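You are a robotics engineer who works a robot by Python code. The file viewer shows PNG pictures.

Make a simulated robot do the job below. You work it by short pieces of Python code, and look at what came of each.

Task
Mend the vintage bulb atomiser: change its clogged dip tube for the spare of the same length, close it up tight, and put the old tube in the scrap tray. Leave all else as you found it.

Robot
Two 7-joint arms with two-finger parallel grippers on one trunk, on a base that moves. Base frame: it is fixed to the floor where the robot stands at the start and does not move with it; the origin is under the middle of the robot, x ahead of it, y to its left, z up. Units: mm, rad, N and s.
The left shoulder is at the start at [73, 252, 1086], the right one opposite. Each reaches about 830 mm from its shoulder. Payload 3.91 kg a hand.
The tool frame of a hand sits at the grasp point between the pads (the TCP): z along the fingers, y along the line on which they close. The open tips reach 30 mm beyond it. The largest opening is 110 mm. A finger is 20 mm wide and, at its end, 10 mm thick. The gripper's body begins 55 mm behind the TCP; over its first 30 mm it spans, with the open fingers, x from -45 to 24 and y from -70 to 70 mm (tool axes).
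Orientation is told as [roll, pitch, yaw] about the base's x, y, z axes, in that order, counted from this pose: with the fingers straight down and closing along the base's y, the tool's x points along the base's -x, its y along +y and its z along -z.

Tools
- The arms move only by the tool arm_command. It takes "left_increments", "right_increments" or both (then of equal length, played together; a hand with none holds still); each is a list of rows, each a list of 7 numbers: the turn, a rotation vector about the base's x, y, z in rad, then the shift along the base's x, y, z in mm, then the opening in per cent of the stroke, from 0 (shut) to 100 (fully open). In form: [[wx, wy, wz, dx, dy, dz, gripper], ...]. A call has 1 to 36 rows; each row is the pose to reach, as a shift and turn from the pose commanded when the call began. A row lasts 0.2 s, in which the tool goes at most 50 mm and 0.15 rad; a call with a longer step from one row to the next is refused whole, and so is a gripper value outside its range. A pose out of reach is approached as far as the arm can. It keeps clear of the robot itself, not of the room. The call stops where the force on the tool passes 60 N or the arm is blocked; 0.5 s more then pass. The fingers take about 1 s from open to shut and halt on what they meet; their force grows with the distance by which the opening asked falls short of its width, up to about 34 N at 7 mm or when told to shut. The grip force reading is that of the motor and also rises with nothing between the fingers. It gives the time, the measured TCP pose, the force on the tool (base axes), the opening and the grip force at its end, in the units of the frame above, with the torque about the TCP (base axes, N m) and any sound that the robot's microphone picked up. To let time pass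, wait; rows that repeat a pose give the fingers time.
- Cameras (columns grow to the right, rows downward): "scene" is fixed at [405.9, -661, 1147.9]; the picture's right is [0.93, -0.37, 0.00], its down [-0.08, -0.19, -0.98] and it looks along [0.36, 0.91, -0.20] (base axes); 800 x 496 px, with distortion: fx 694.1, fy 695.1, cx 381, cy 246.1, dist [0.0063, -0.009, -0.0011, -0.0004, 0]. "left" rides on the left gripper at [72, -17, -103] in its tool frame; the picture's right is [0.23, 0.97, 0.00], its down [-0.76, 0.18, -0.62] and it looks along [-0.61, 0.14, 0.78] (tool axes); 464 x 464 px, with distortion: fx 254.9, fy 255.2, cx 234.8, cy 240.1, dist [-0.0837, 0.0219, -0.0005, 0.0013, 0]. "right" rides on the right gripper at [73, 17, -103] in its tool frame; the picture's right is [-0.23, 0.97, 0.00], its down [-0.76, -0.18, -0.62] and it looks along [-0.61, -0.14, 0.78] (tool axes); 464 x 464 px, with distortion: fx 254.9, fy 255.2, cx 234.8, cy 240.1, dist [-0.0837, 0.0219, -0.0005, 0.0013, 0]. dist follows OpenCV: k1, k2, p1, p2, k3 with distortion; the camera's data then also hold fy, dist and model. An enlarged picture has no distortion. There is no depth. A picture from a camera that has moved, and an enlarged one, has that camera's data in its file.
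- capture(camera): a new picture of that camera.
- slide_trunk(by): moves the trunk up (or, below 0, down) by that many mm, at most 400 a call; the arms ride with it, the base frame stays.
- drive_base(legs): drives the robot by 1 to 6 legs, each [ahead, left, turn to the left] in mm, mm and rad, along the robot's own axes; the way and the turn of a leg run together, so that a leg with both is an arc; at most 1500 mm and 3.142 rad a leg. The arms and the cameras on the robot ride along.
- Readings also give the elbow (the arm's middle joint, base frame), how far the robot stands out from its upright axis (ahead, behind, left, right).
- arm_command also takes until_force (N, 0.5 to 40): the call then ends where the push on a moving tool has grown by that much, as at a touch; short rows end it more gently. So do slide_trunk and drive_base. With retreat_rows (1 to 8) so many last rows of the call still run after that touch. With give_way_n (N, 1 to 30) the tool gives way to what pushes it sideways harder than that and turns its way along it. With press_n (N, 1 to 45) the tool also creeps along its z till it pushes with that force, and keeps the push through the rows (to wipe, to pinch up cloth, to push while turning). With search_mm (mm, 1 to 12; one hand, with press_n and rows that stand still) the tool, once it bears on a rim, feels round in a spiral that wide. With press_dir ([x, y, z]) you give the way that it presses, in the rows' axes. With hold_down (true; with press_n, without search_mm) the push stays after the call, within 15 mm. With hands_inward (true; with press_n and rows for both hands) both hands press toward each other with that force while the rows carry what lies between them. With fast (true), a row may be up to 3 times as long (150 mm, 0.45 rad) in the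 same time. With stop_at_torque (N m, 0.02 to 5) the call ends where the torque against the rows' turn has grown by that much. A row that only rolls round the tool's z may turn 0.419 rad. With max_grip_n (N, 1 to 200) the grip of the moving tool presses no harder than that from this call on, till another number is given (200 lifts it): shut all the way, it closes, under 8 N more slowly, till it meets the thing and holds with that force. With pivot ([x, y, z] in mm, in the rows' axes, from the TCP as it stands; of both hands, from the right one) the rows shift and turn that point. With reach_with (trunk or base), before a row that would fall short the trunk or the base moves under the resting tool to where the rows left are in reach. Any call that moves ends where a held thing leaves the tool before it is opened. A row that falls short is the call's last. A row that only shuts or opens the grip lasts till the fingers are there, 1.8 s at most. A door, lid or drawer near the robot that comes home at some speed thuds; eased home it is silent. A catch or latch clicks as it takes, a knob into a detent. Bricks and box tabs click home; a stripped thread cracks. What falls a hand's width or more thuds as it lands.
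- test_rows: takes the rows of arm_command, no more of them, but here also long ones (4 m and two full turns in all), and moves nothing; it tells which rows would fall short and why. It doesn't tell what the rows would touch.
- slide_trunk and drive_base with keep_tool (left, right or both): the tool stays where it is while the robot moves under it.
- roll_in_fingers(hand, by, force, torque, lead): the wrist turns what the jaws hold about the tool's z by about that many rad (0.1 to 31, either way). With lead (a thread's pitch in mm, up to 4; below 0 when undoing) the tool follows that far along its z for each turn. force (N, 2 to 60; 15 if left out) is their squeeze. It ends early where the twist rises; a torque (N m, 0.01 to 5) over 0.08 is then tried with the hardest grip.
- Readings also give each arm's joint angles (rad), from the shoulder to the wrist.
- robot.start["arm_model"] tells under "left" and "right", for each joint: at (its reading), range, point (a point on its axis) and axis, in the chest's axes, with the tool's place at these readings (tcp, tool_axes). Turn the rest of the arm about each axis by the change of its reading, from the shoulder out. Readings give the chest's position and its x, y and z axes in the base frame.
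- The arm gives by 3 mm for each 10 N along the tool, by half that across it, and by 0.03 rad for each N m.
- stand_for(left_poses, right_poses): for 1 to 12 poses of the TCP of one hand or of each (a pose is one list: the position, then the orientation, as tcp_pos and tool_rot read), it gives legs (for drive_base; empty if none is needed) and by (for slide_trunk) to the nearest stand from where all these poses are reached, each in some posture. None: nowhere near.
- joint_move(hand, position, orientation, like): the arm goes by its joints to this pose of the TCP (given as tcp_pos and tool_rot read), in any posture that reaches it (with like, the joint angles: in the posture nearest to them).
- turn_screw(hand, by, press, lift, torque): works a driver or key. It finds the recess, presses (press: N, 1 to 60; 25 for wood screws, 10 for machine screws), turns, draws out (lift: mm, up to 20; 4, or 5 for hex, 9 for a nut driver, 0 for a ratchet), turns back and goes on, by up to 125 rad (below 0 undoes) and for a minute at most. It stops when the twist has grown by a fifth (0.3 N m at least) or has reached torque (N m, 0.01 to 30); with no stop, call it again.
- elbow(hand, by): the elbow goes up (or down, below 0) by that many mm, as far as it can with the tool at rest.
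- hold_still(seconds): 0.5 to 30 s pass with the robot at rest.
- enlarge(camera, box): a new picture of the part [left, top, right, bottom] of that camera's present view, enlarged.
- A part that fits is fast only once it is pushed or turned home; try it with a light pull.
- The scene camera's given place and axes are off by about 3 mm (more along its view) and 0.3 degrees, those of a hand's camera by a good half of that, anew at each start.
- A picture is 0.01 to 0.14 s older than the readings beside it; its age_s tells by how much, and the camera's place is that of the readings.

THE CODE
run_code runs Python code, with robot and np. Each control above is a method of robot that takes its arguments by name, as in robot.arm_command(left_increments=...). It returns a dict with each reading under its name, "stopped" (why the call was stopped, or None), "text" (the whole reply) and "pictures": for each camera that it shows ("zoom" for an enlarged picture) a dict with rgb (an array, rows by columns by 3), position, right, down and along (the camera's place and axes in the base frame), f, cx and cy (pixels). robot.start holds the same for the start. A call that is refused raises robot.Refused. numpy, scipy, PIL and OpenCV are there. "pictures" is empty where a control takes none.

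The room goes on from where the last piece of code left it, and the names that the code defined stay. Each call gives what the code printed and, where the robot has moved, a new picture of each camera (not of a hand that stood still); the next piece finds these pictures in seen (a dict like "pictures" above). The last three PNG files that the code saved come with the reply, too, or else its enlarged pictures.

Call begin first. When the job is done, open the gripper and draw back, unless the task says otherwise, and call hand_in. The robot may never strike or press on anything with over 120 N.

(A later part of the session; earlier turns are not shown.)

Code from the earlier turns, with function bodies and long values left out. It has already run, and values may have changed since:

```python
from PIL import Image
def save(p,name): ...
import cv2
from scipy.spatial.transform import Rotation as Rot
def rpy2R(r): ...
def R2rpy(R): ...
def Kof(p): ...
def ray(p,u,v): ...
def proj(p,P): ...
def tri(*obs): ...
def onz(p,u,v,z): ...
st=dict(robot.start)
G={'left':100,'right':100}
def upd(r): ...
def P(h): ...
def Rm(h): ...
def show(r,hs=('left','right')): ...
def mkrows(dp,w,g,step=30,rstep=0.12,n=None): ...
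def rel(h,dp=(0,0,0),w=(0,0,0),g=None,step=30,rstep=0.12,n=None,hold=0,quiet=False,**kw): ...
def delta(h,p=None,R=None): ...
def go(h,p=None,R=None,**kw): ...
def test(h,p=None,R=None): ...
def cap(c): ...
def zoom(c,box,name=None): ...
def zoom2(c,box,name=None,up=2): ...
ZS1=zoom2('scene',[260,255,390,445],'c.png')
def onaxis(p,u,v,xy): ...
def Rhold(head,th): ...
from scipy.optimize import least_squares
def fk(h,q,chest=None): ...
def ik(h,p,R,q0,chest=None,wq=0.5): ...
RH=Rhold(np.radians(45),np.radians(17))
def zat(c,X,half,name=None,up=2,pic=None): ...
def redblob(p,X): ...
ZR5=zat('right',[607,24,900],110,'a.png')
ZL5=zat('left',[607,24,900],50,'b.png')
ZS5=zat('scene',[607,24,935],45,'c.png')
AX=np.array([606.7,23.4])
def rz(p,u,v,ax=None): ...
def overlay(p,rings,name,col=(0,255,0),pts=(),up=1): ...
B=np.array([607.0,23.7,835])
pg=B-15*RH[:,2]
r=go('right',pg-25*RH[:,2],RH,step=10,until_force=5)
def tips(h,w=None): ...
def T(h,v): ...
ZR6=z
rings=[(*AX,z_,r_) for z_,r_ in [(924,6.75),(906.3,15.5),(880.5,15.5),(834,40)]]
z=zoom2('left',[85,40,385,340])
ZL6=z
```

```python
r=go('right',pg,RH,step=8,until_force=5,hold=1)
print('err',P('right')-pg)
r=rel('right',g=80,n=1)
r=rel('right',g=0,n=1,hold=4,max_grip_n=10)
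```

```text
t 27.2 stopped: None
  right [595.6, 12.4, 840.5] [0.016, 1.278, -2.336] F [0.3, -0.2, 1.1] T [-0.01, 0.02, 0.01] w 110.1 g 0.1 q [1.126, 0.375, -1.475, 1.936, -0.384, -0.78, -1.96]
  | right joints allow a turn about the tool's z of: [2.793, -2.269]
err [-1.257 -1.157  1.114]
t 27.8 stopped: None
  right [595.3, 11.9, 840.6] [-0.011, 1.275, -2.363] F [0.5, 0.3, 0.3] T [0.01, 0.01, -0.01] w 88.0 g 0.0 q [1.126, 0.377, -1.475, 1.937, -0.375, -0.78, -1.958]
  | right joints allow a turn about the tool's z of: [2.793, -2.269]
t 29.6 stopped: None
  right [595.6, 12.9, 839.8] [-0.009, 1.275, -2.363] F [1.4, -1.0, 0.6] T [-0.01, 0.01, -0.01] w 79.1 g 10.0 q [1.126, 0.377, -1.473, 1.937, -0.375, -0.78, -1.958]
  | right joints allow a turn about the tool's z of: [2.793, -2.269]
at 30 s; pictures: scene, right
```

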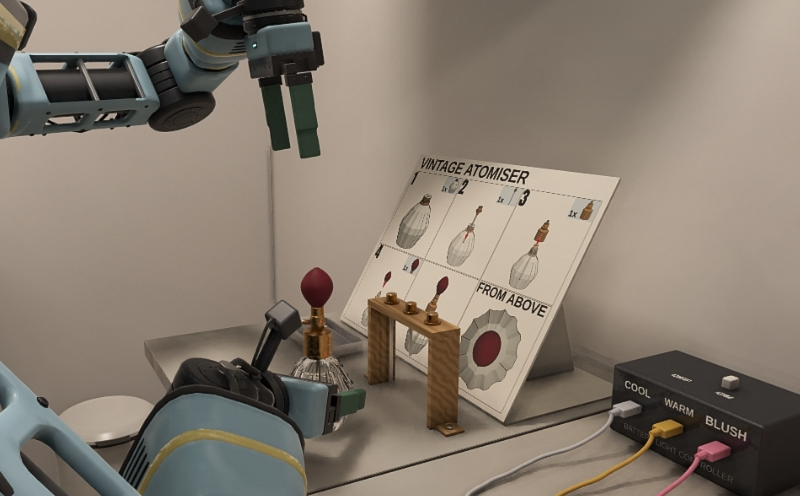

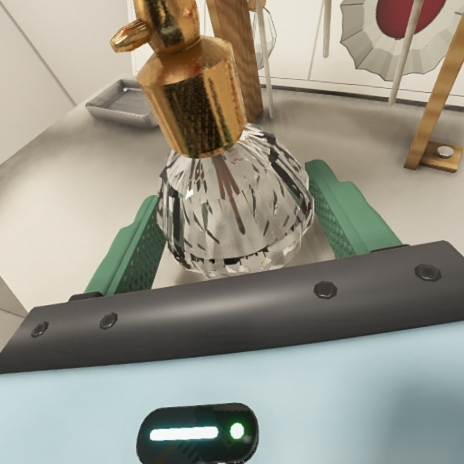

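```python
r=rel('right',g=0,n=1,hold=4,max_grip_n=200)
ZS7=zat('scene',[607,24,925],60,'a.png')
r=go('left',[560,150,1030],rpy2R([0,-0.55,-0.9]))
ZL7=zat('left',[607,24,915],80,'b.png')
rings=[(*AX,z_,r_) for z_,r_ in [(956.5,17.2),(934,6.75),(924,6.75),(906.3,15.5),(880.5,15.5)]]
overlay(ZS7,rings,'a.png');overlay(ZL7,rings,'b.png')
```

```text
t 30.7 stopped: None
  right [595.6, 12.9, 839.8] [-0.009, 1.275, -2.363] F [-0.1, 1.1, 0.0] T [-0.01, -0.05, 0.01] w 79.0 g 33.0 q [1.126, 0.377, -1.473, 1.937, -0.375, -0.78, -1.958]
  | right joints allow a turn about the tool's z of: [2.793, -2.269]
t 32.9 stopped: None
  left [560.1, 151.3, 1030.3] [0.01, -0.551, -0.908] F [0.4, 0.0, -0.7] T [0.01, -0.02, 0.01] w 110.0 g 0.0 q [1.67, 1.257, -1.026, 2.41, 1.531, -1.258, 0.234]
  | left joints allow a turn about the tool's z of: [3.142, -2.618]
at 33 s; pictures: scene, left, a.png, b.png
```

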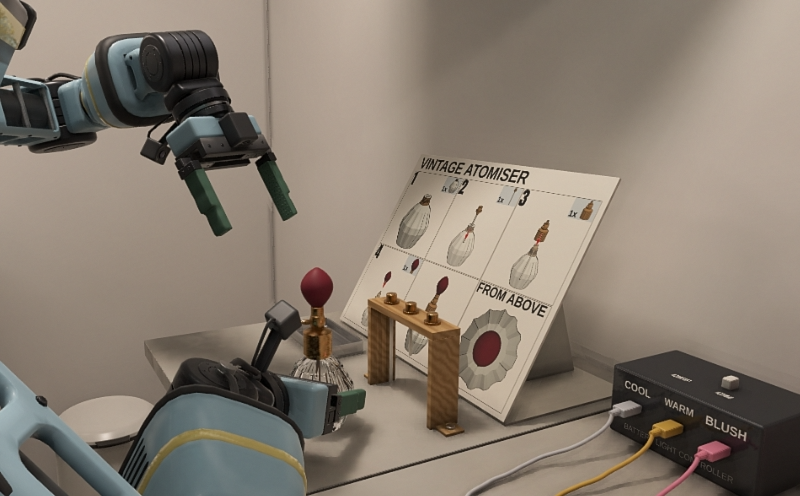

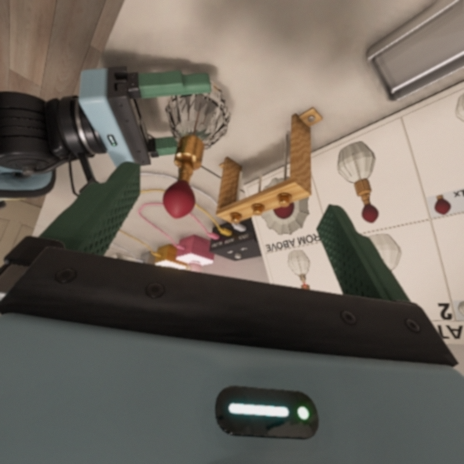

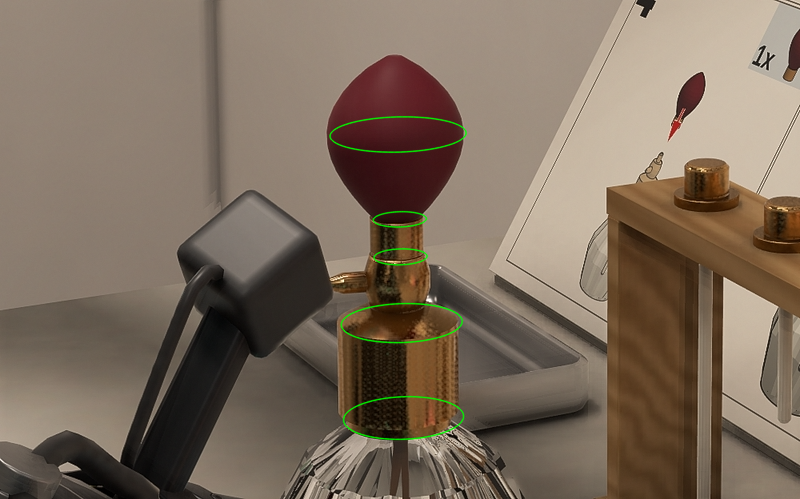

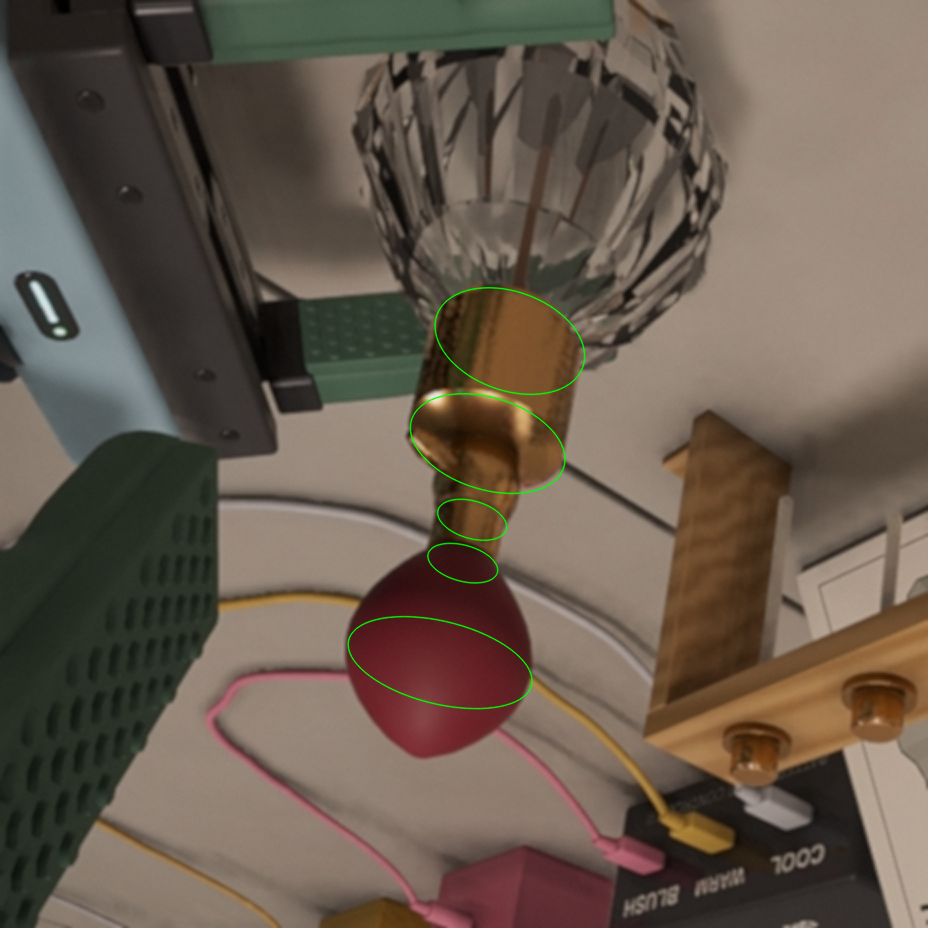

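```python
AX=np.array([606.1,23.8])
def Rz(deg): return rpy2R([0,0,np.radians(deg)])
def fine(h,p,R,tol=0.35,it=3,**kw):
    for i in range(it):
        dp,w=delta(h,p,R)
        if np.linalg.norm(dp)<tol and np.linalg.norm(w)<0.005: break
        r=rel(h,dp,w,hold=1,quiet=True,**kw)
        if r['stopped']: break
    dp,w=delta(h,p,R); print('fine',h,P(h),st[h+'_tool_rot'],'err',dp,w,'F',st[h+'_contact_force'])
r=go('left',[590,90,1060],Rz(-7),g=55)
r=go('left',[*AX,1020],Rz(-7),step=20)
fine('left',[*AX,1020],Rz(-7))
ZL8=zoom2('left',[130,60,330,260]); ZS8=zat('scene',[607,24,975],60)
rings=[(*AX,z_,r_) for z_,r_ in [(956.5,17.2),(906.3,15.5),(880.5,15.5)]]
overlay(ZL8,rings,'a.png',pts=tips('left'));overlay(ZS8,rings,'b.png',pts=tips('left'))
```

```text
t 35.1 stopped: None
  left [591.2, 88.2, 1060.7] [-0.003, -0.003, -0.113] F [0.3, 0.5, -0.1] T [0.01, -0.02, 0.01] w 61.0 g 0.0 q [2.114, 0.707, -1.351, 2.009, 1.756, -1.789, 1.215]
  | left joints allow a turn about the tool's z of: [4.189, -1.745]
t 36.3 stopped: None
  left [604.4, 23.5, 1021.2] [-0.003, 0.006, -0.123] F [0.7, -0.6, 0.3] T [-0.06, -0.01, 0.0] w 61.0 g 0.1 q [2.047, 0.518, -1.407, 1.908, 1.658, -1.731, 1.274]
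  | left joints allow a turn about the tool's z of: [4.189, -1.745]
fine left [ 606.    22.4 1019.8] [0.002, -0.006, -0.122] err [0.1 1.4 0.2] [-0.001  0.006 -0.   ] F [0.0, -0.3, 0.3]
at 38 s; pictures: scene, left, a.png, b.png
```

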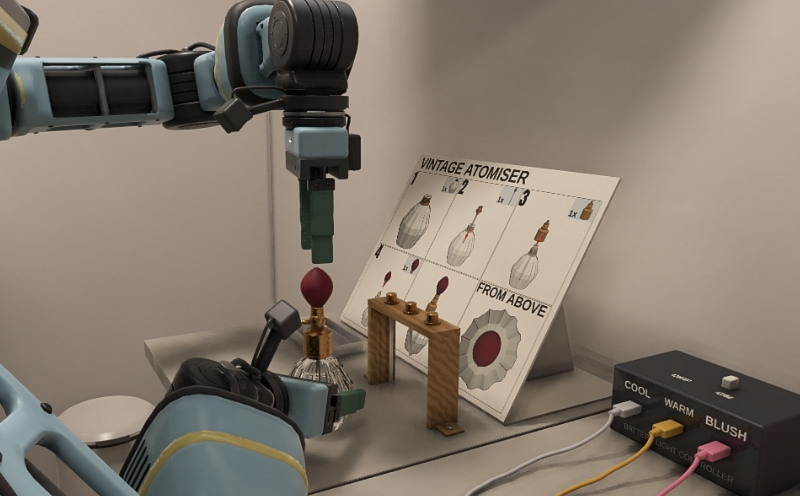

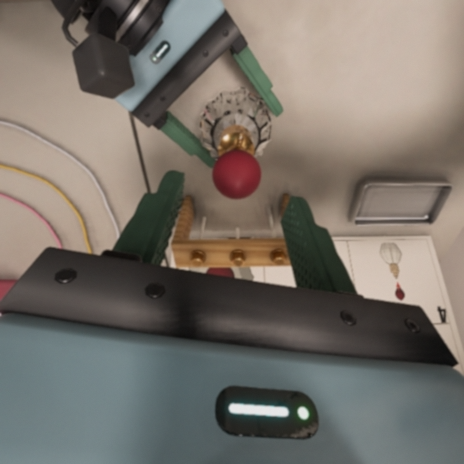

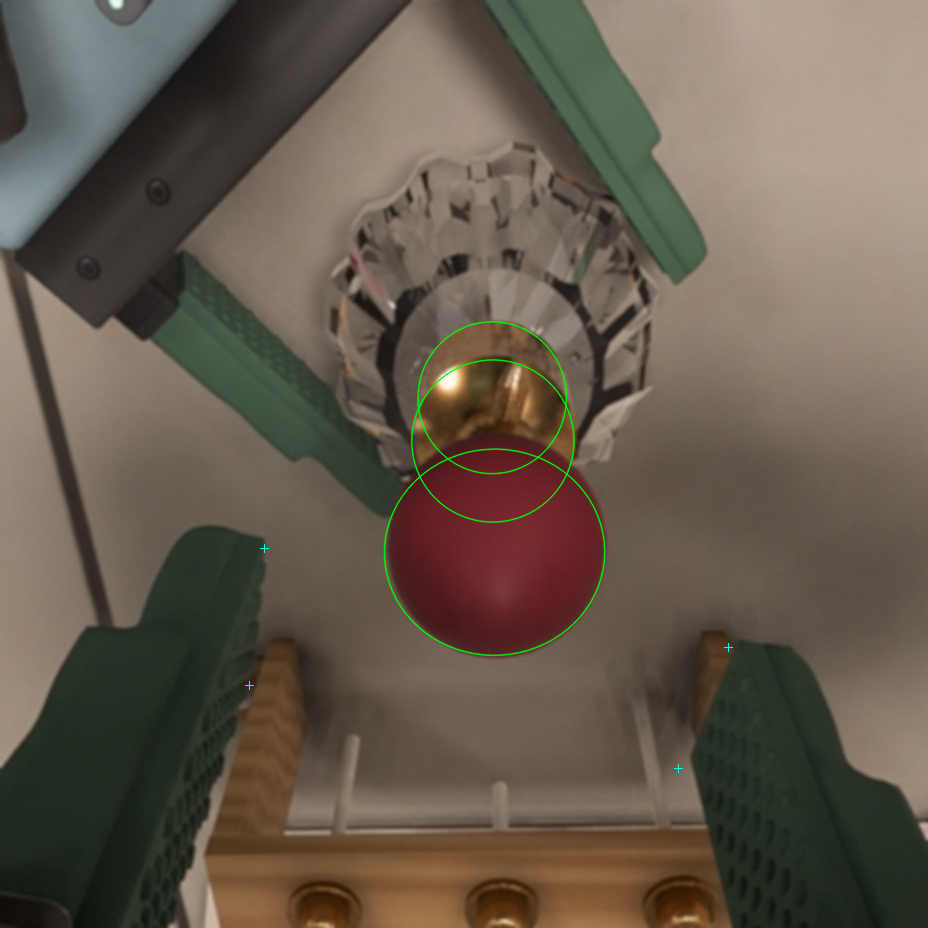

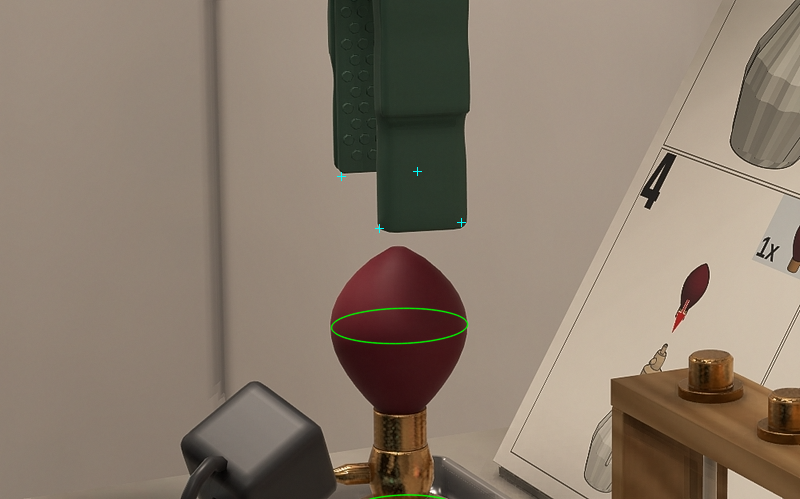

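```python
log=[]
for d in [(0,0,3),(0,0,-3),(2,0,0),(-2,0,0),(0,2,0),(0,-2,0),(0,0.5,0),(0,0.5,0),(0,-1,0),(0,0,0)]:
    r=rel('left',d,n=1,hold=1,quiet=True)
    z=robot.enlarge(camera='left',box=[190,130,290,230])['pictures']['zoom']
    c,_=redblob(z,[*AX,956.5])
    f=fk('left',st['left_joint angles'])[0]
    print(d,P('left'),st['left_tool_rot'],'fk',f,'cam',z['position'],'blob',np.round(c,1),'->',onz(z,*c,955.5)[:2],'ch',st['chest position'])
print(z['f'])
```

```text
(0, 0, 3) [ 604.3   21.2 1021.3] [0.002, -0.004, -0.122] fk [ 605.077   22.397 1023.063] cam [ 530.4   14.8 1124. ] blob [218.  203.4] -> [604.883  24.761] ch [203.2, -75.0, 1157.0]
(0, 0, -3) [ 605.2   21.7 1018.6] [0.002, -0.004, -0.122] fk [ 605.539   22.11  1021.164] cam [ 532.1   13.8 1121.2] blob [218.5 206.9] -> [605.935  23.746] ch [203.2, -75.0, 1157.0]
(2, 0, 0) [ 607.3   20.4 1019.3] [0.002, -0.004, -0.122] fk [ 607.367   21.456 1020.936] cam [ 533.2   14.9 1121.6] blob [224.1 195.6] -> [605.388  25.503] ch [203.2, -75.1, 1157.0]
(-2, 0, 0) [ 605.2   21.4 1018.3] [0.002, -0.004, -0.122] fk [ 605.124   22.76  1017.914] cam [ 529.5   15.8 1120.9] blob [219.2 208.6] -> [603.482  25.557] ch [201.6, -74.6, 1157.1]
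(0, 2, 0) [ 604.9   23.7 1018. ] [0.002, -0.004, -0.122] fk [ 603.901   24.373 1017.095] cam [ 529.5   16.  1121.6] blob [210.2 207. ] -> [603.487  24.483] ch [201.5, -74.5, 1157.1]
(0, -2, 0) [ 603.9   21.8 1019.4] [0.002, -0.004, -0.122] fk [ 604.697   23.133 1017.143] cam [ 531.5   14.6 1121.7] blob [213.7 205.6] -> [605.383  23.702] ch [201.5, -74.6, 1157.1]
(0, 0.5, 0) [ 603.9   21.8 1019.4] [0.002, -0.004, -0.122] fk [ 604.757   22.764 1017.185] cam [ 531.5   14.6 1121.7] blob [216.7 207.2] -> [605.611  24.17 ] ch [201.5, -74.6, 1157.1]
(0, 0.5, 0) [ 603.9   21.8 1019.4] [0.002, -0.004, -0.122] fk [ 604.757   22.764 1017.185] cam [ 531.5   14.6 1121.7] blob [216.6 206.9] -> [605.578  24.151] ch [201.5, -74.6, 1157.1]
(0, -1, 0) [ 603.9   21.8 1019.4] [0.002, -0.004, -0.122] fk [ 604.757   22.764 1017.185] cam [ 531.5   14.6 1121.7] blob [216.7 206.9] -> [605.591  24.164] ch [201.5, -74.6, 1157.1]
(0, 0, 0) [ 603.9   21.8 1019.4] [0.002, -0.004, -0.122] fk [ 604.757   22.764 1017.185] cam [ 531.5   14.6 1121.7] blob [216.7 206.8] -> [605.552  24.158] ch [201.5, -74.6, 1157.1]
1161.7
at 44 s; pictures: scene, 095_zoom.png, 097_zoom.png, 099_zoom.png
```

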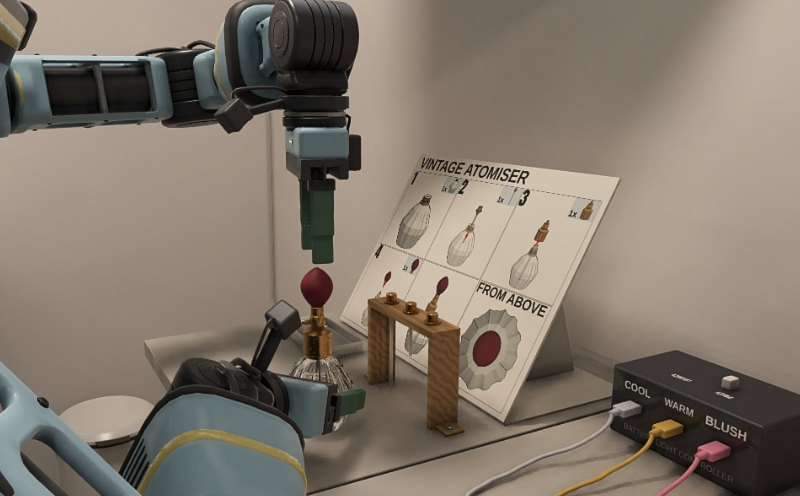

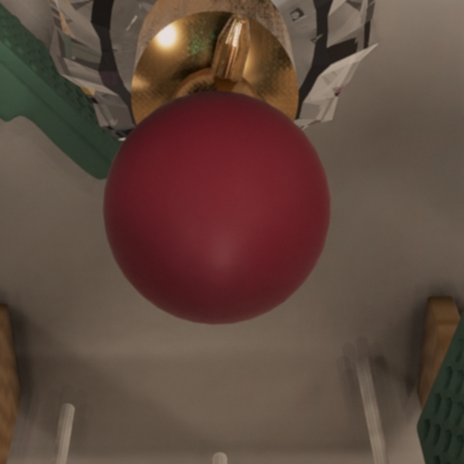

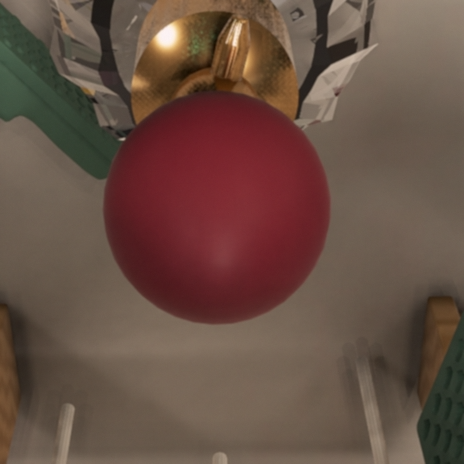

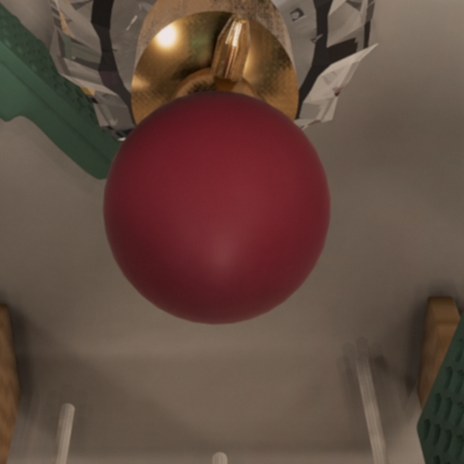

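```python
EST={'left':[np.array([604.8,21.9,1019.0]),Rz(-7),4],'right':[P('right'),Rm('right'),1]}
def rel(h,dp=(0,0,0),w=(0,0,0),g=None,step=30,rstep=0.12,n=None,hold=0,quiet=False,blend=True,**kw):
    if g is not None: G[h]=g
    rows=mkrows(dp,w,G[h],step,rstep,n); rows+= [rows[-1]]*hold
    rows=[[float(x) for x in r] for r in rows]
    old=(P(h),Rm(h))
    r=upd(robot.arm_command(**{h+'_increments':rows},**kw))
    e=EST[h]; e[0]=e[0]+np.array(dp,float); e[1]=Rot.from_rotvec(np.array(w,float)).as_matrix()@e[1]
    d=P(h)-e[0]; dw=Rot.from_matrix(Rm(h)@e[1].T).as_rotvec()
    if r['stopped'] or np.linalg.norm(d)>4 or np.linalg.norm(dw)>0.04 or 'press_n' in kw or 'give_way_n' in kw: EST[h]=[P(h),Rm(h),1]
    elif blend:
        if np.linalg.norm(dp)>60: e[2]=min(e[2],2)
        k=1/(e[2]+1); moved=False
        if np.linalg.norm(P(h)-old[0])>1e-6: e[0]=e[0]+k*d; moved=True
        if np.linalg.norm(Rm(h)-old[1])>1e-6: e[1]=Rot.from_rotvec(k*dw).as_matrix()@e[1]
        if moved: e[2]=min(e[2]+1,5)
    if not quiet or r['stopped']: show(r,(h,)); print('   est',EST[h][0],R2rpy(EST[h][1]))
    return r
def delta(h,p=None,R=None):
    dp=np.zeros(3) if p is None else np.array(p,float)-EST[h][0]
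    w=np.zeros(3) if R is None else Rot.from_matrix(R@EST[h][1].T).as_rotvec()
    return dp,w
CAM={'left':dict(position=np.array([72.4,-16.9,-103.]),right=np.array([0.228,0.974,0]),down=np.array([-0.761,0.178,-0.624]),along=np.array([-0.608,0.142,0.781])),
     'right':dict(position=np.array([72.6,16.9,-103.]),right=np.array([-0.228,0.974,0]),down=np.array([-0.761,-0.178,-0.624]),along=np.array([-0.608,-0.142,0.781]))}
def intool(p,h='left'):
    q=dict(p); q.update(CAM[h]); return q
def inworld(p,h='left',pose=None):
    o,R=(EST[h][0],EST[h][1]) if pose is None else pose
    q=dict(p); q['position']=o+R@CAM[h]['position']
    for k in('right','down','along'): q[k]=R@CAM[h][k]
    return q
def ttips(w): return [np.array([x,s*w/2,30]) for s in(-1,1) for x in(-10,10)]
cal=[]
for g,nm in((100,'a.png'),(45,'b.png'),(10,'c.png')):
    rel('left',g=g,n=1,quiet=True); w=st['left_width']
    box={100:[110,90,360,340],45:[160,125,310,275],10:[190,155,280,245]}[g]
    z=intool(zoom2('left',box)); cal.append((z,w)); overlay(z,[],nm,pts=ttips(w)); print(w,proj(z,ttips(w)))
```

```text
109.8 [[125.444 395.046]
 [125.399 279.465]
 [746.863 518.354]
 [796.534 424.492]]
49.4 [[197.958 495.237]
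 [224.91  309.689]
 [673.329 589.564]
 [738.133 420.592]]
11.2 [[332.884 572.348]
 [404.516 270.578]
 [514.635 608.413]
 [600.722 312.977]]
at 46 s; pictures: scene, left, a.png, b.png, c.png
```

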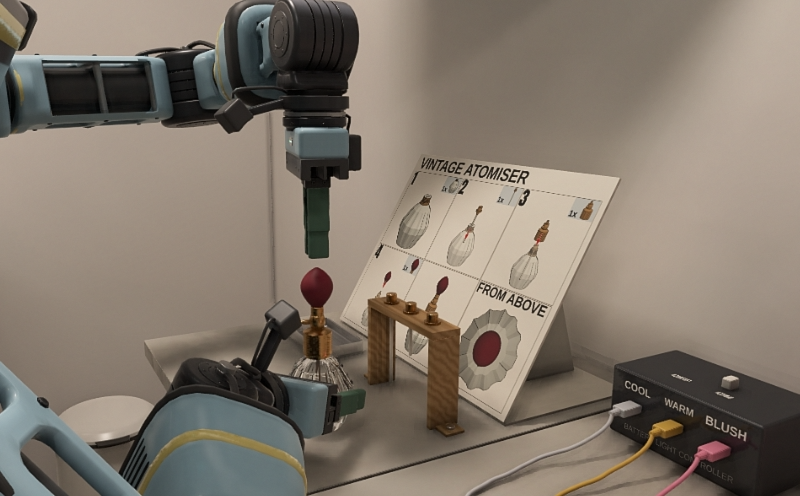

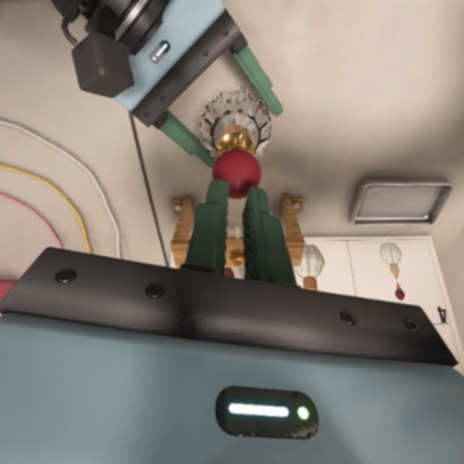

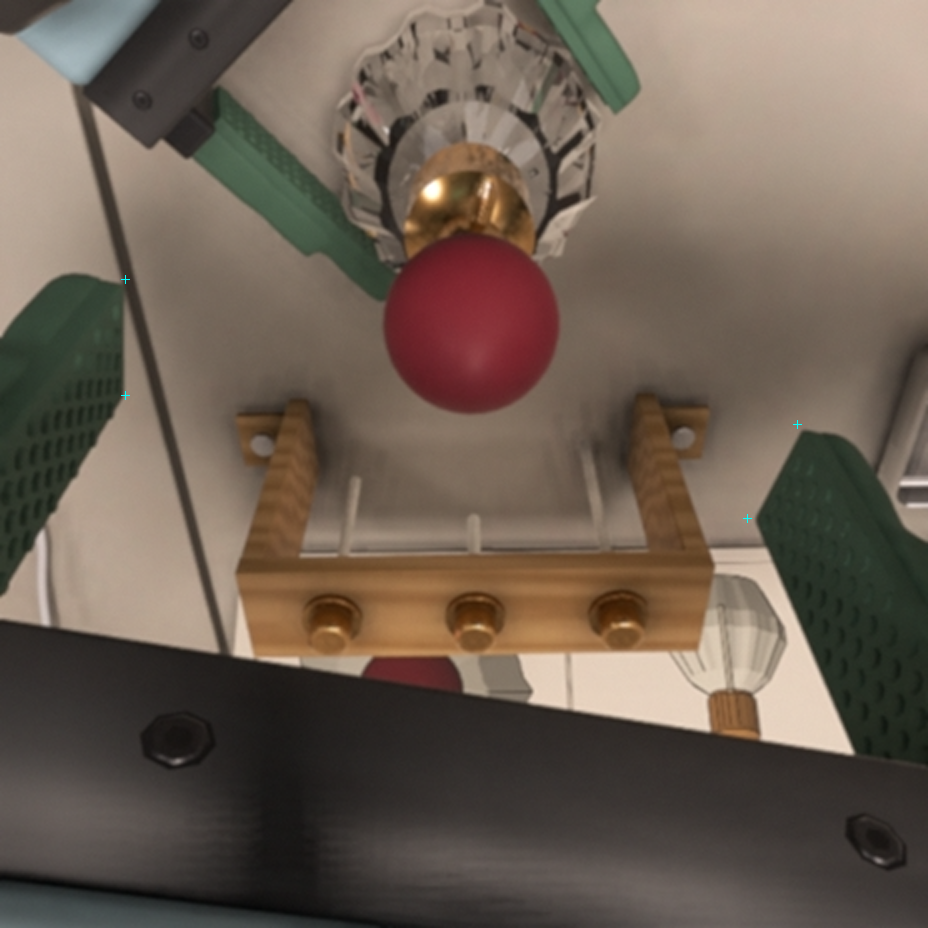

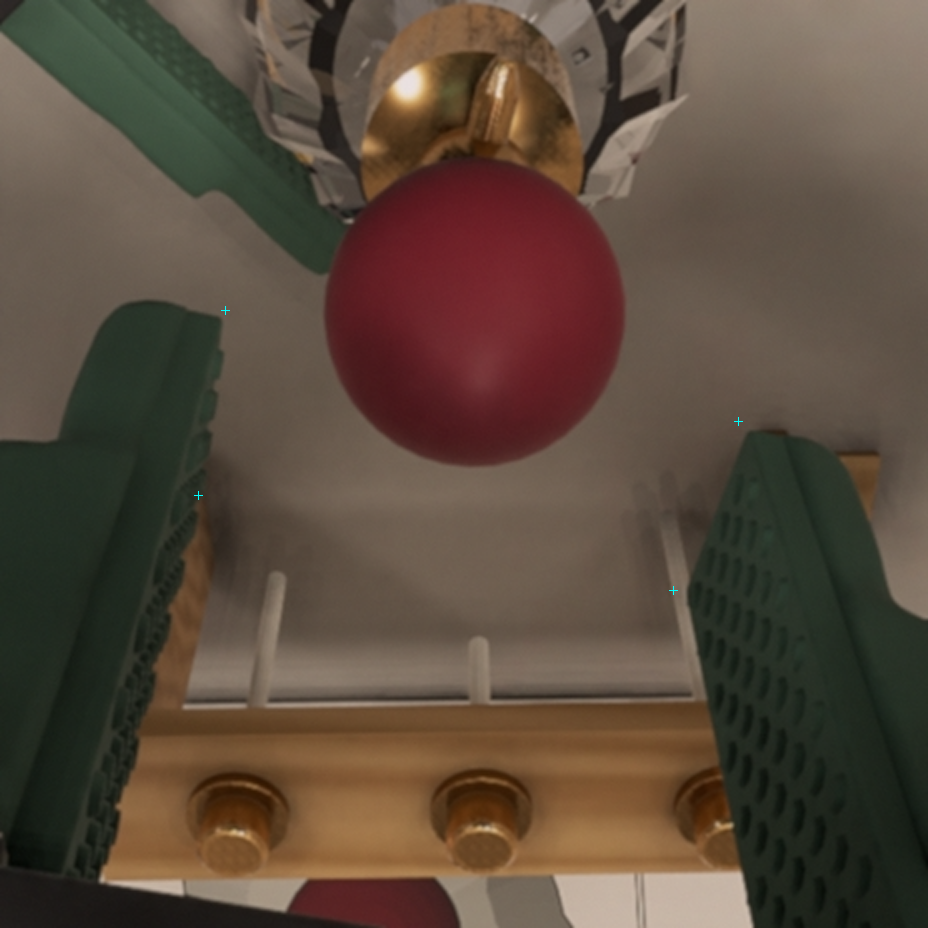

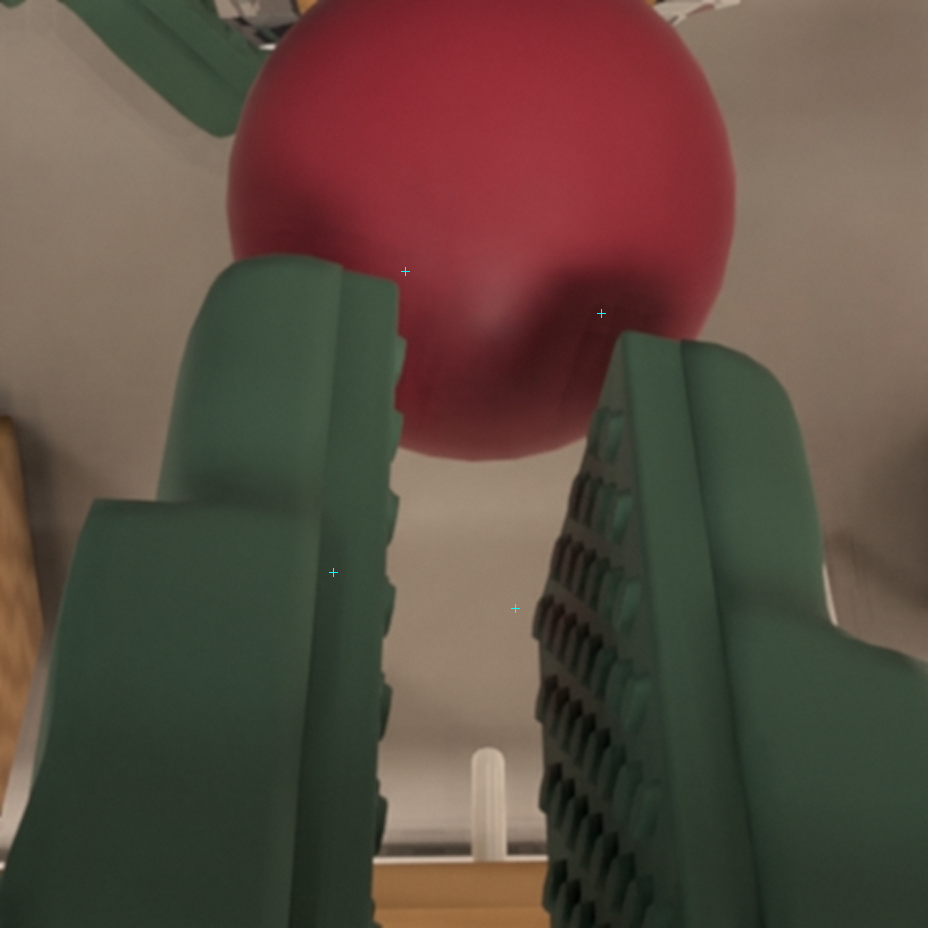

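```python
ob=[(0,-1,1,124,286),(0,-1,-1,124,398),(0,1,1,805,431),(0,1,-1,757,520),(1,-1,1,221,318),(1,1,1,751,431),(1,1,-1,690,593),(2,-1,1,398,283),(2,1,1,623,331)]
def f(x):
    o=[]
    for i,s,sx,u,v in ob:
        z,w=cal[i]; q=dict(z); q['position']=np.array([72.4,-16.9,-103.])+x[:3]
        o+=list((proj(q,[sx*x[4],s*(w/2+x[3]),30])[0]-[u,v])*160/z['f'])
    return np.r_[o,0.1*x[:3]]
s=least_squares(f,[0,0,0,0.7,10]); print(s.x,s.fun)
CAM['left']['position']=np.array([72.4,-16.9,-103.])+s.x[:3]
zw=inworld(cal[1][0]); c,_=redblob(zw,[*AX,956]); print(EST['left'][0],c,onz(zw,*c,955.5))
zw0=inworld(cal[0][0])
print([onz(zw0,u,v,921.3) for u,v in[(330,636),(475,634),(622,632)]])
```

```text
[ 0.259 -0.731  0.5    0.848  9.625] [-0.066 -0.257 -0.034 -0.398 -0.118  0.014 -0.194  0.191  0.107  0.01
  0.129  0.128 -0.131  0.13   0.111  0.093  0.151  0.128  0.026 -0.073
  0.05 ]
[ 604.517   21.9   1019.133] (474.45157844459027, 311.29345399016955) [603.659  22.361 955.5  ]
[array([723.445,  -7.273, 921.3  ]), array([717.872,  36.488, 921.3  ]), array([712.255,  80.687, 921.3  ])]
at 46 s; pictures: none, as the robot has not moved
```

```python
rel('left',g=48,n=1,quiet=True)
r=go('left',[605.3,23.0,976],Rz(-7),step=8,until_force=4,hold=1)
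z=intool(zoom2('left',[160,125,310,275])); 
zs=zat('scene',[606,24,950],45)
overlay(z,[(0,0,19.5,17.2)],'a.png'); overlay(zs,[(*AX,956.5,17.2)],'b.png',pts=tips('left'))
c,_=redblob(z,[0,0,19.5]); print(c,onz(z,*c,20))
```

```text
t 49.4 stopped: None
  left [606.5, 22.8, 976.7] [0.002, -0.004, -0.122] F [0.5, -0.1, 1.1] T [0.01, -0.02, 0.0] w 53.2 g 0.0 q [1.967, 0.522, -1.463, 1.923, 1.555, -1.667, 1.274]
  | left joints allow a turn about the tool's z of: [4.189, -1.745]
   est [605.5    22.967 976.117] [ 0.     0.    -0.122]
(482.54450126634043, 496.24314575402985) [ 2.485  0.505 20.   ]
at 49 s; pictures: scene, left, a.png, b.png
```

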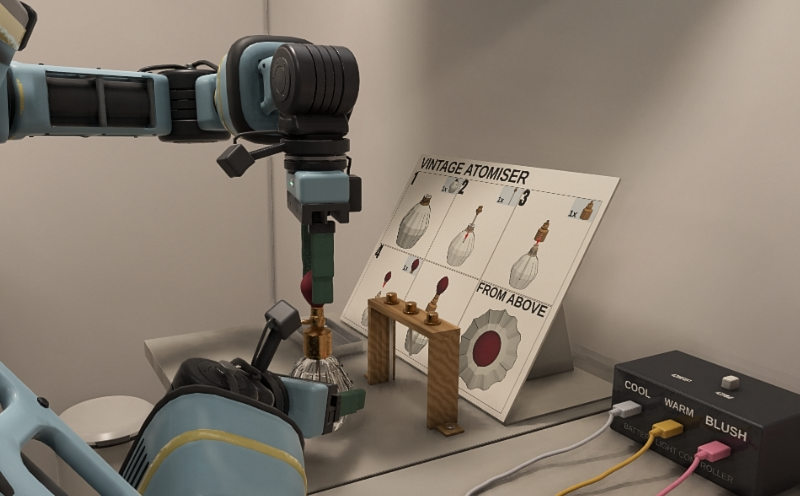

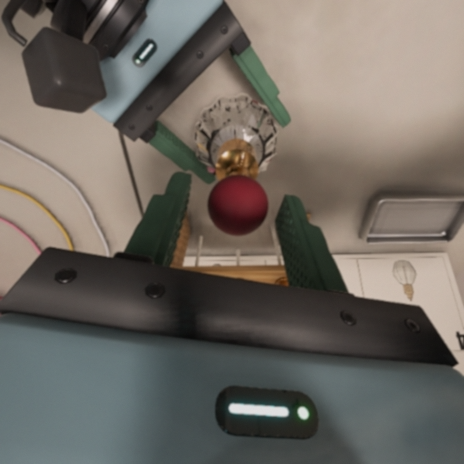

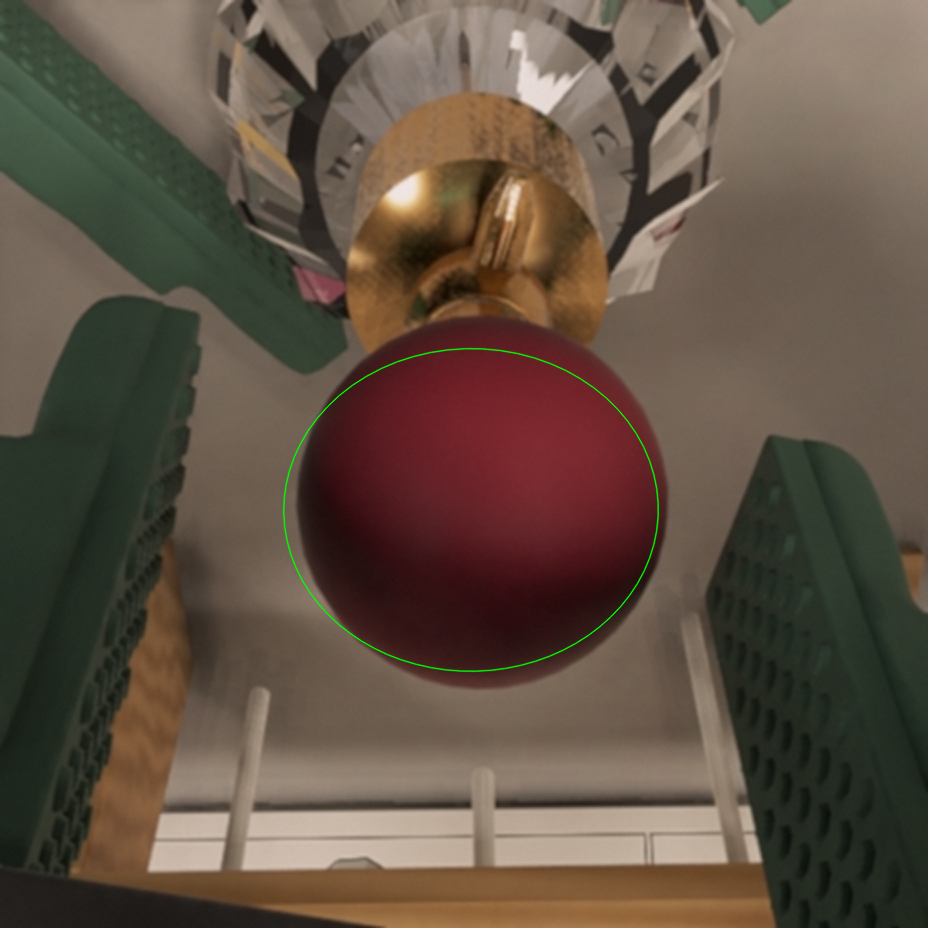

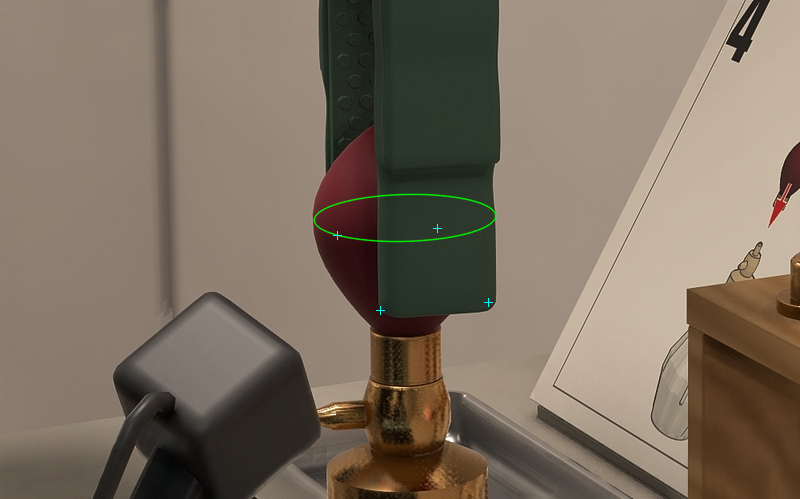

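```python
r=rel('left',[0,0.8,0],g=38,n=1)
r=rel('left',g=0,n=1,hold=4,max_grip_n=18)
show(r,('right',))
for i in range(3):
    r=rel('left',[0,0,1.5],n=2,hold=2,until_force=14,blend=False); print('   R',r['right_contact_force'],r['right_tcp_pos'])
    if r['stopped']: break
zs=zat('scene',[606,24,940],45,'a.png')
```

```text
t 49.9 stopped: None
  left [606.4, 23.2, 975.6] [0.002, -0.004, -0.122] F [-0.6, 0.5, -0.8] T [-0.02, -0.01, 0.0] w 42.5 g 0.1 q [1.967, 0.524, -1.461, 1.925, 1.553, -1.667, 1.272]
  | left joints allow a turn about the tool's z of: [4.189, -1.745]
   est [605.65   23.672 976.031] [ 0.     0.    -0.122]
t 51.5 stopped: None
  left [606.4, 23.2, 975.5] [0.002, -0.004, -0.122] F [0.1, -0.4, 0.0] T [-0.02, -0.01, 0.0] w 33.1 g 16.9 q [1.967, 0.524, -1.461, 1.923, 1.555, -1.667, 1.271]
  | left joints allow a turn about the tool's z of: [4.189, -1.745]
   est [605.775  23.594 975.942] [ 0.     0.    -0.122]
t 51.5 stopped: None
  right [595.5, 13.0, 839.8] [-0.009, 1.275, -2.363] F [-0.2, 1.0, 0.4] T [0.02, -0.01, 0.0] w 79.0 g 33.5 q [1.127, 0.377, -1.475, 1.939, -0.375, -0.782, -1.958]
  | left joints allow a turn about the tool's z of: [4.189, -1.745]
t 52.5 stopped: None
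  left [606.5, 23.3, 975.9] [0.002, -0.004, -0.122] F [-0.5, -0.7, -4.4] T [0.02, 0.02, -0.02] w 33.1 g 17.0 q [1.967, 0.524, -1.461, 1.923, 1.555, -1.667, 1.272]
  | left joints allow a turn about the tool's z of: [4.189, -1.745]
   est [605.775  23.594 977.442] [ 0.     0.    -0.122]
   R [0.7, 0.0, 1.2] [595.5, 13.1, 840.1]
t 53.5 stopped: None
  left [606.6, 23.3, 976.0] [0.002, -0.004, -0.122] F [-0.3, -0.4, -7.4] T [-0.01, 0.0, 0.03] w 33.1 g 16.8 q [1.967, 0.524, -1.461, 1.923, 1.555, -1.669, 1.271]
  | left joints allow a turn about the tool's z of: [4.189, -1.745]
   est [605.775  23.594 978.942] [ 0.     0.    -0.122]
   R [-0.2, 0.3, 1.4] [595.6, 13.0, 840.2]
t 54.6 stopped: None
  left [607.3, 23.4, 978.0] [0.002, -0.004, -0.122] F [-1.6, -0.5, -8.4] T [0.03, -0.03, 0.02] w 33.1 g 17.6 q [1.969, 0.525, -1.459, 1.927, 1.557, -1.67, 1.272]
  | left joints allow a turn about the tool's z of: [4.189, -1.745]
   est [605.775  23.594 980.442] [ 0.     0.    -0.122]
   R [-0.5, 1.0, 5.3] [597.0, 13.1, 842.2]
at 55 s; pictures: scene, left, a.png
```

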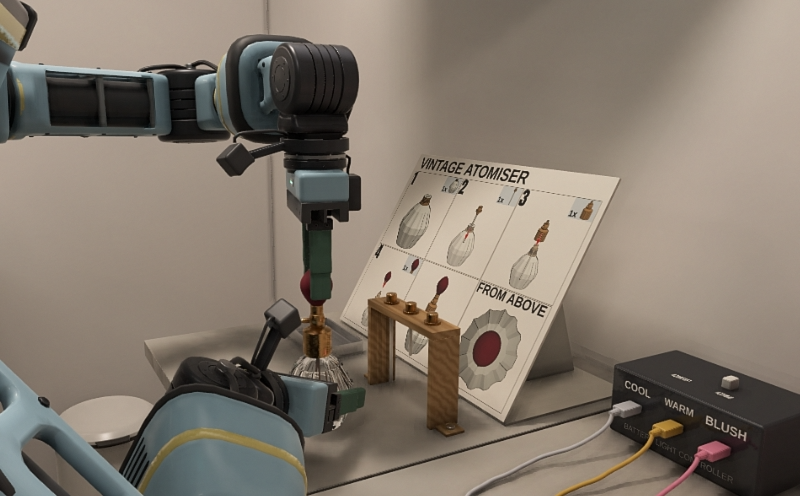

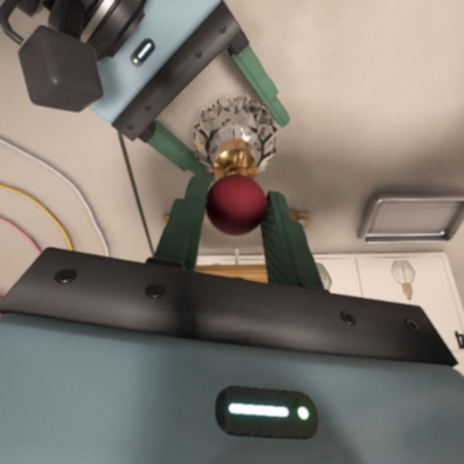

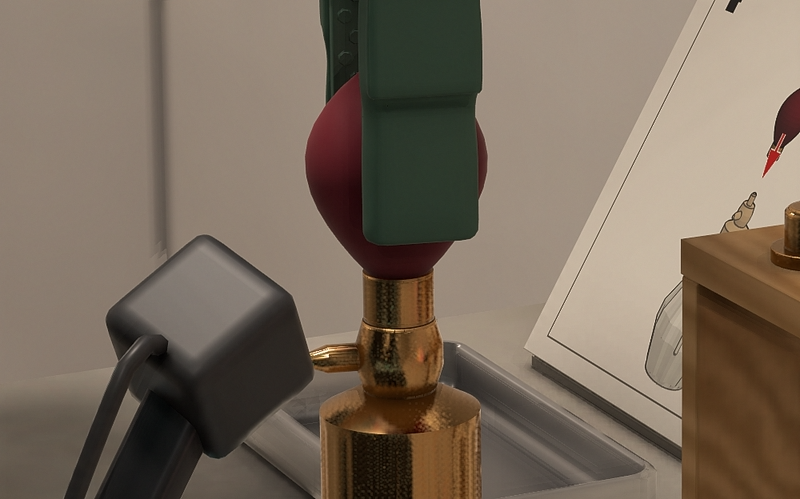

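```python
r=rel('left',g=0,n=1,hold=2,max_grip_n=25,blend=False,quiet=True)
def FF(): print('L',st['left_tcp_pos'],st['left_contact_force'],st['left_wrist_torque'],st['left_width'],'| R',st['right_tcp_pos'],st['right_contact_force'],st['right_wrist_torque'])
r=rel('right',[0,0,-2.5],n=2,hold=2,blend=False,quiet=True); FF()
for i in range(5):
    f0=st['left_contact_force'][2]
    if f0<-18 or f0>-4: break
    r=rel('left',[0,0,1.2],n=2,hold=2,blend=False,quiet=True); FF()
zs=zat('scene',[606,24,940],45,'a.png')
```

```text
L [605.7, 23.6, 977.6] [-0.3, -1.1, -11.4] [0.02, 0.01, 0.02] 33.1 | R [595.3, 13.1, 841.6] [0.2, 0.4, 7.3] [-0.02, -0.03, 0.03]
L [604.9, 23.1, 978.1] [-0.9, 0.3, -13.2] [0.05, -0.02, 0.04] 33.1 | R [596.4, 14.1, 841.5] [0.9, 1.1, 9.3] [0.0, -0.01, -0.01]
L [605.8, 22.3, 982.7] [0.4, -0.7, -0.6] [0.0, 0.04, 0.01] 33.1 | R [595.9, 12.2, 839.9] [1.9, 0.4, 5.2] [0.0, -0.02, 0.01]
at 58 s; pictures: scene, left, a.png
```

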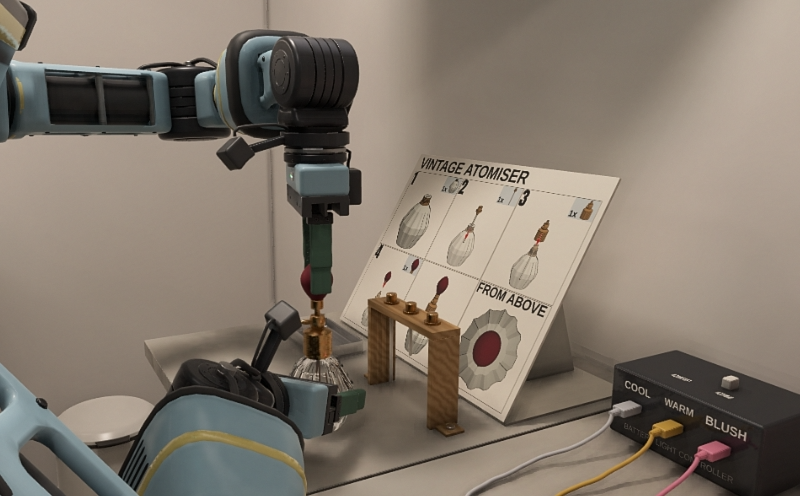

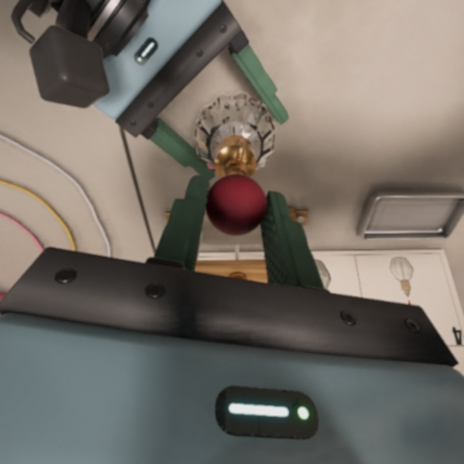

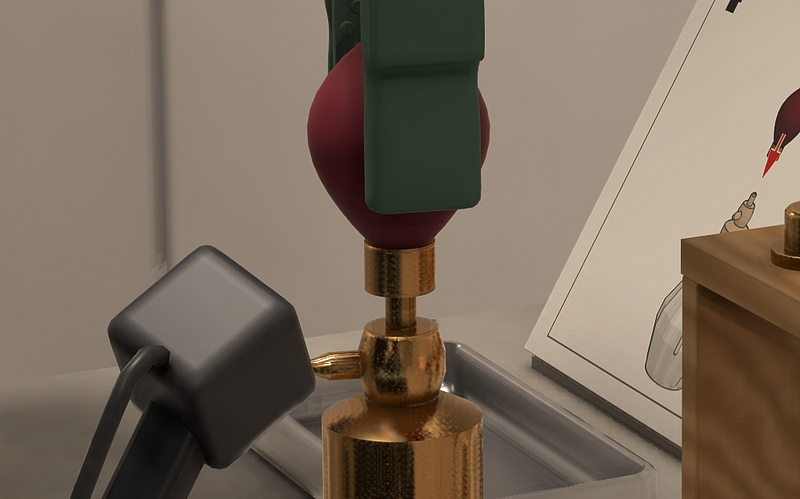

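```python
REF_bulb_on=dict(zs=zs,zl=intool(zoom2('left',[160,125,310,275])),est=EST['left'][0].copy())
r=rel('left',[0,0,10],n=5,hold=1,until_force=6)
zs=zat('scene',[606,24,940],45,'a.png'); REF_bulb_up=dict(zs=zs,zl=intool(zoom2('left',[160,125,310,275],'b.png')),est=EST['left'][0].copy())
FF()
print(rz(zs,400,200))
```

```text
t 59.6 stopped: None
  left [606.4, 24.9, 994.9] [0.002, -0.004, -0.122] F [0.2, 0.7, 0.2] T [0.01, 0.0, 0.0] w 33.1 g 19.8 q [1.991, 0.525, -1.436, 1.923, 1.588, -1.695, 1.272]
  | left joints allow a turn about the tool's z of: [4.189, -1.745]
   est [605.879  23.811 993.185] [ 0.    -0.001 -0.122]
L [606.4, 24.9, 994.9] [0.2, 0.7, 0.2] [0.01, 0.0, 0.0] 33.1 | R [595.9, 12.2, 839.9] [0.1, -0.2, 4.8] [-0.02, -0.01, 0.0]
(0.08, 949.97)
at 60 s; pictures: scene, left, a.png, b.png
```

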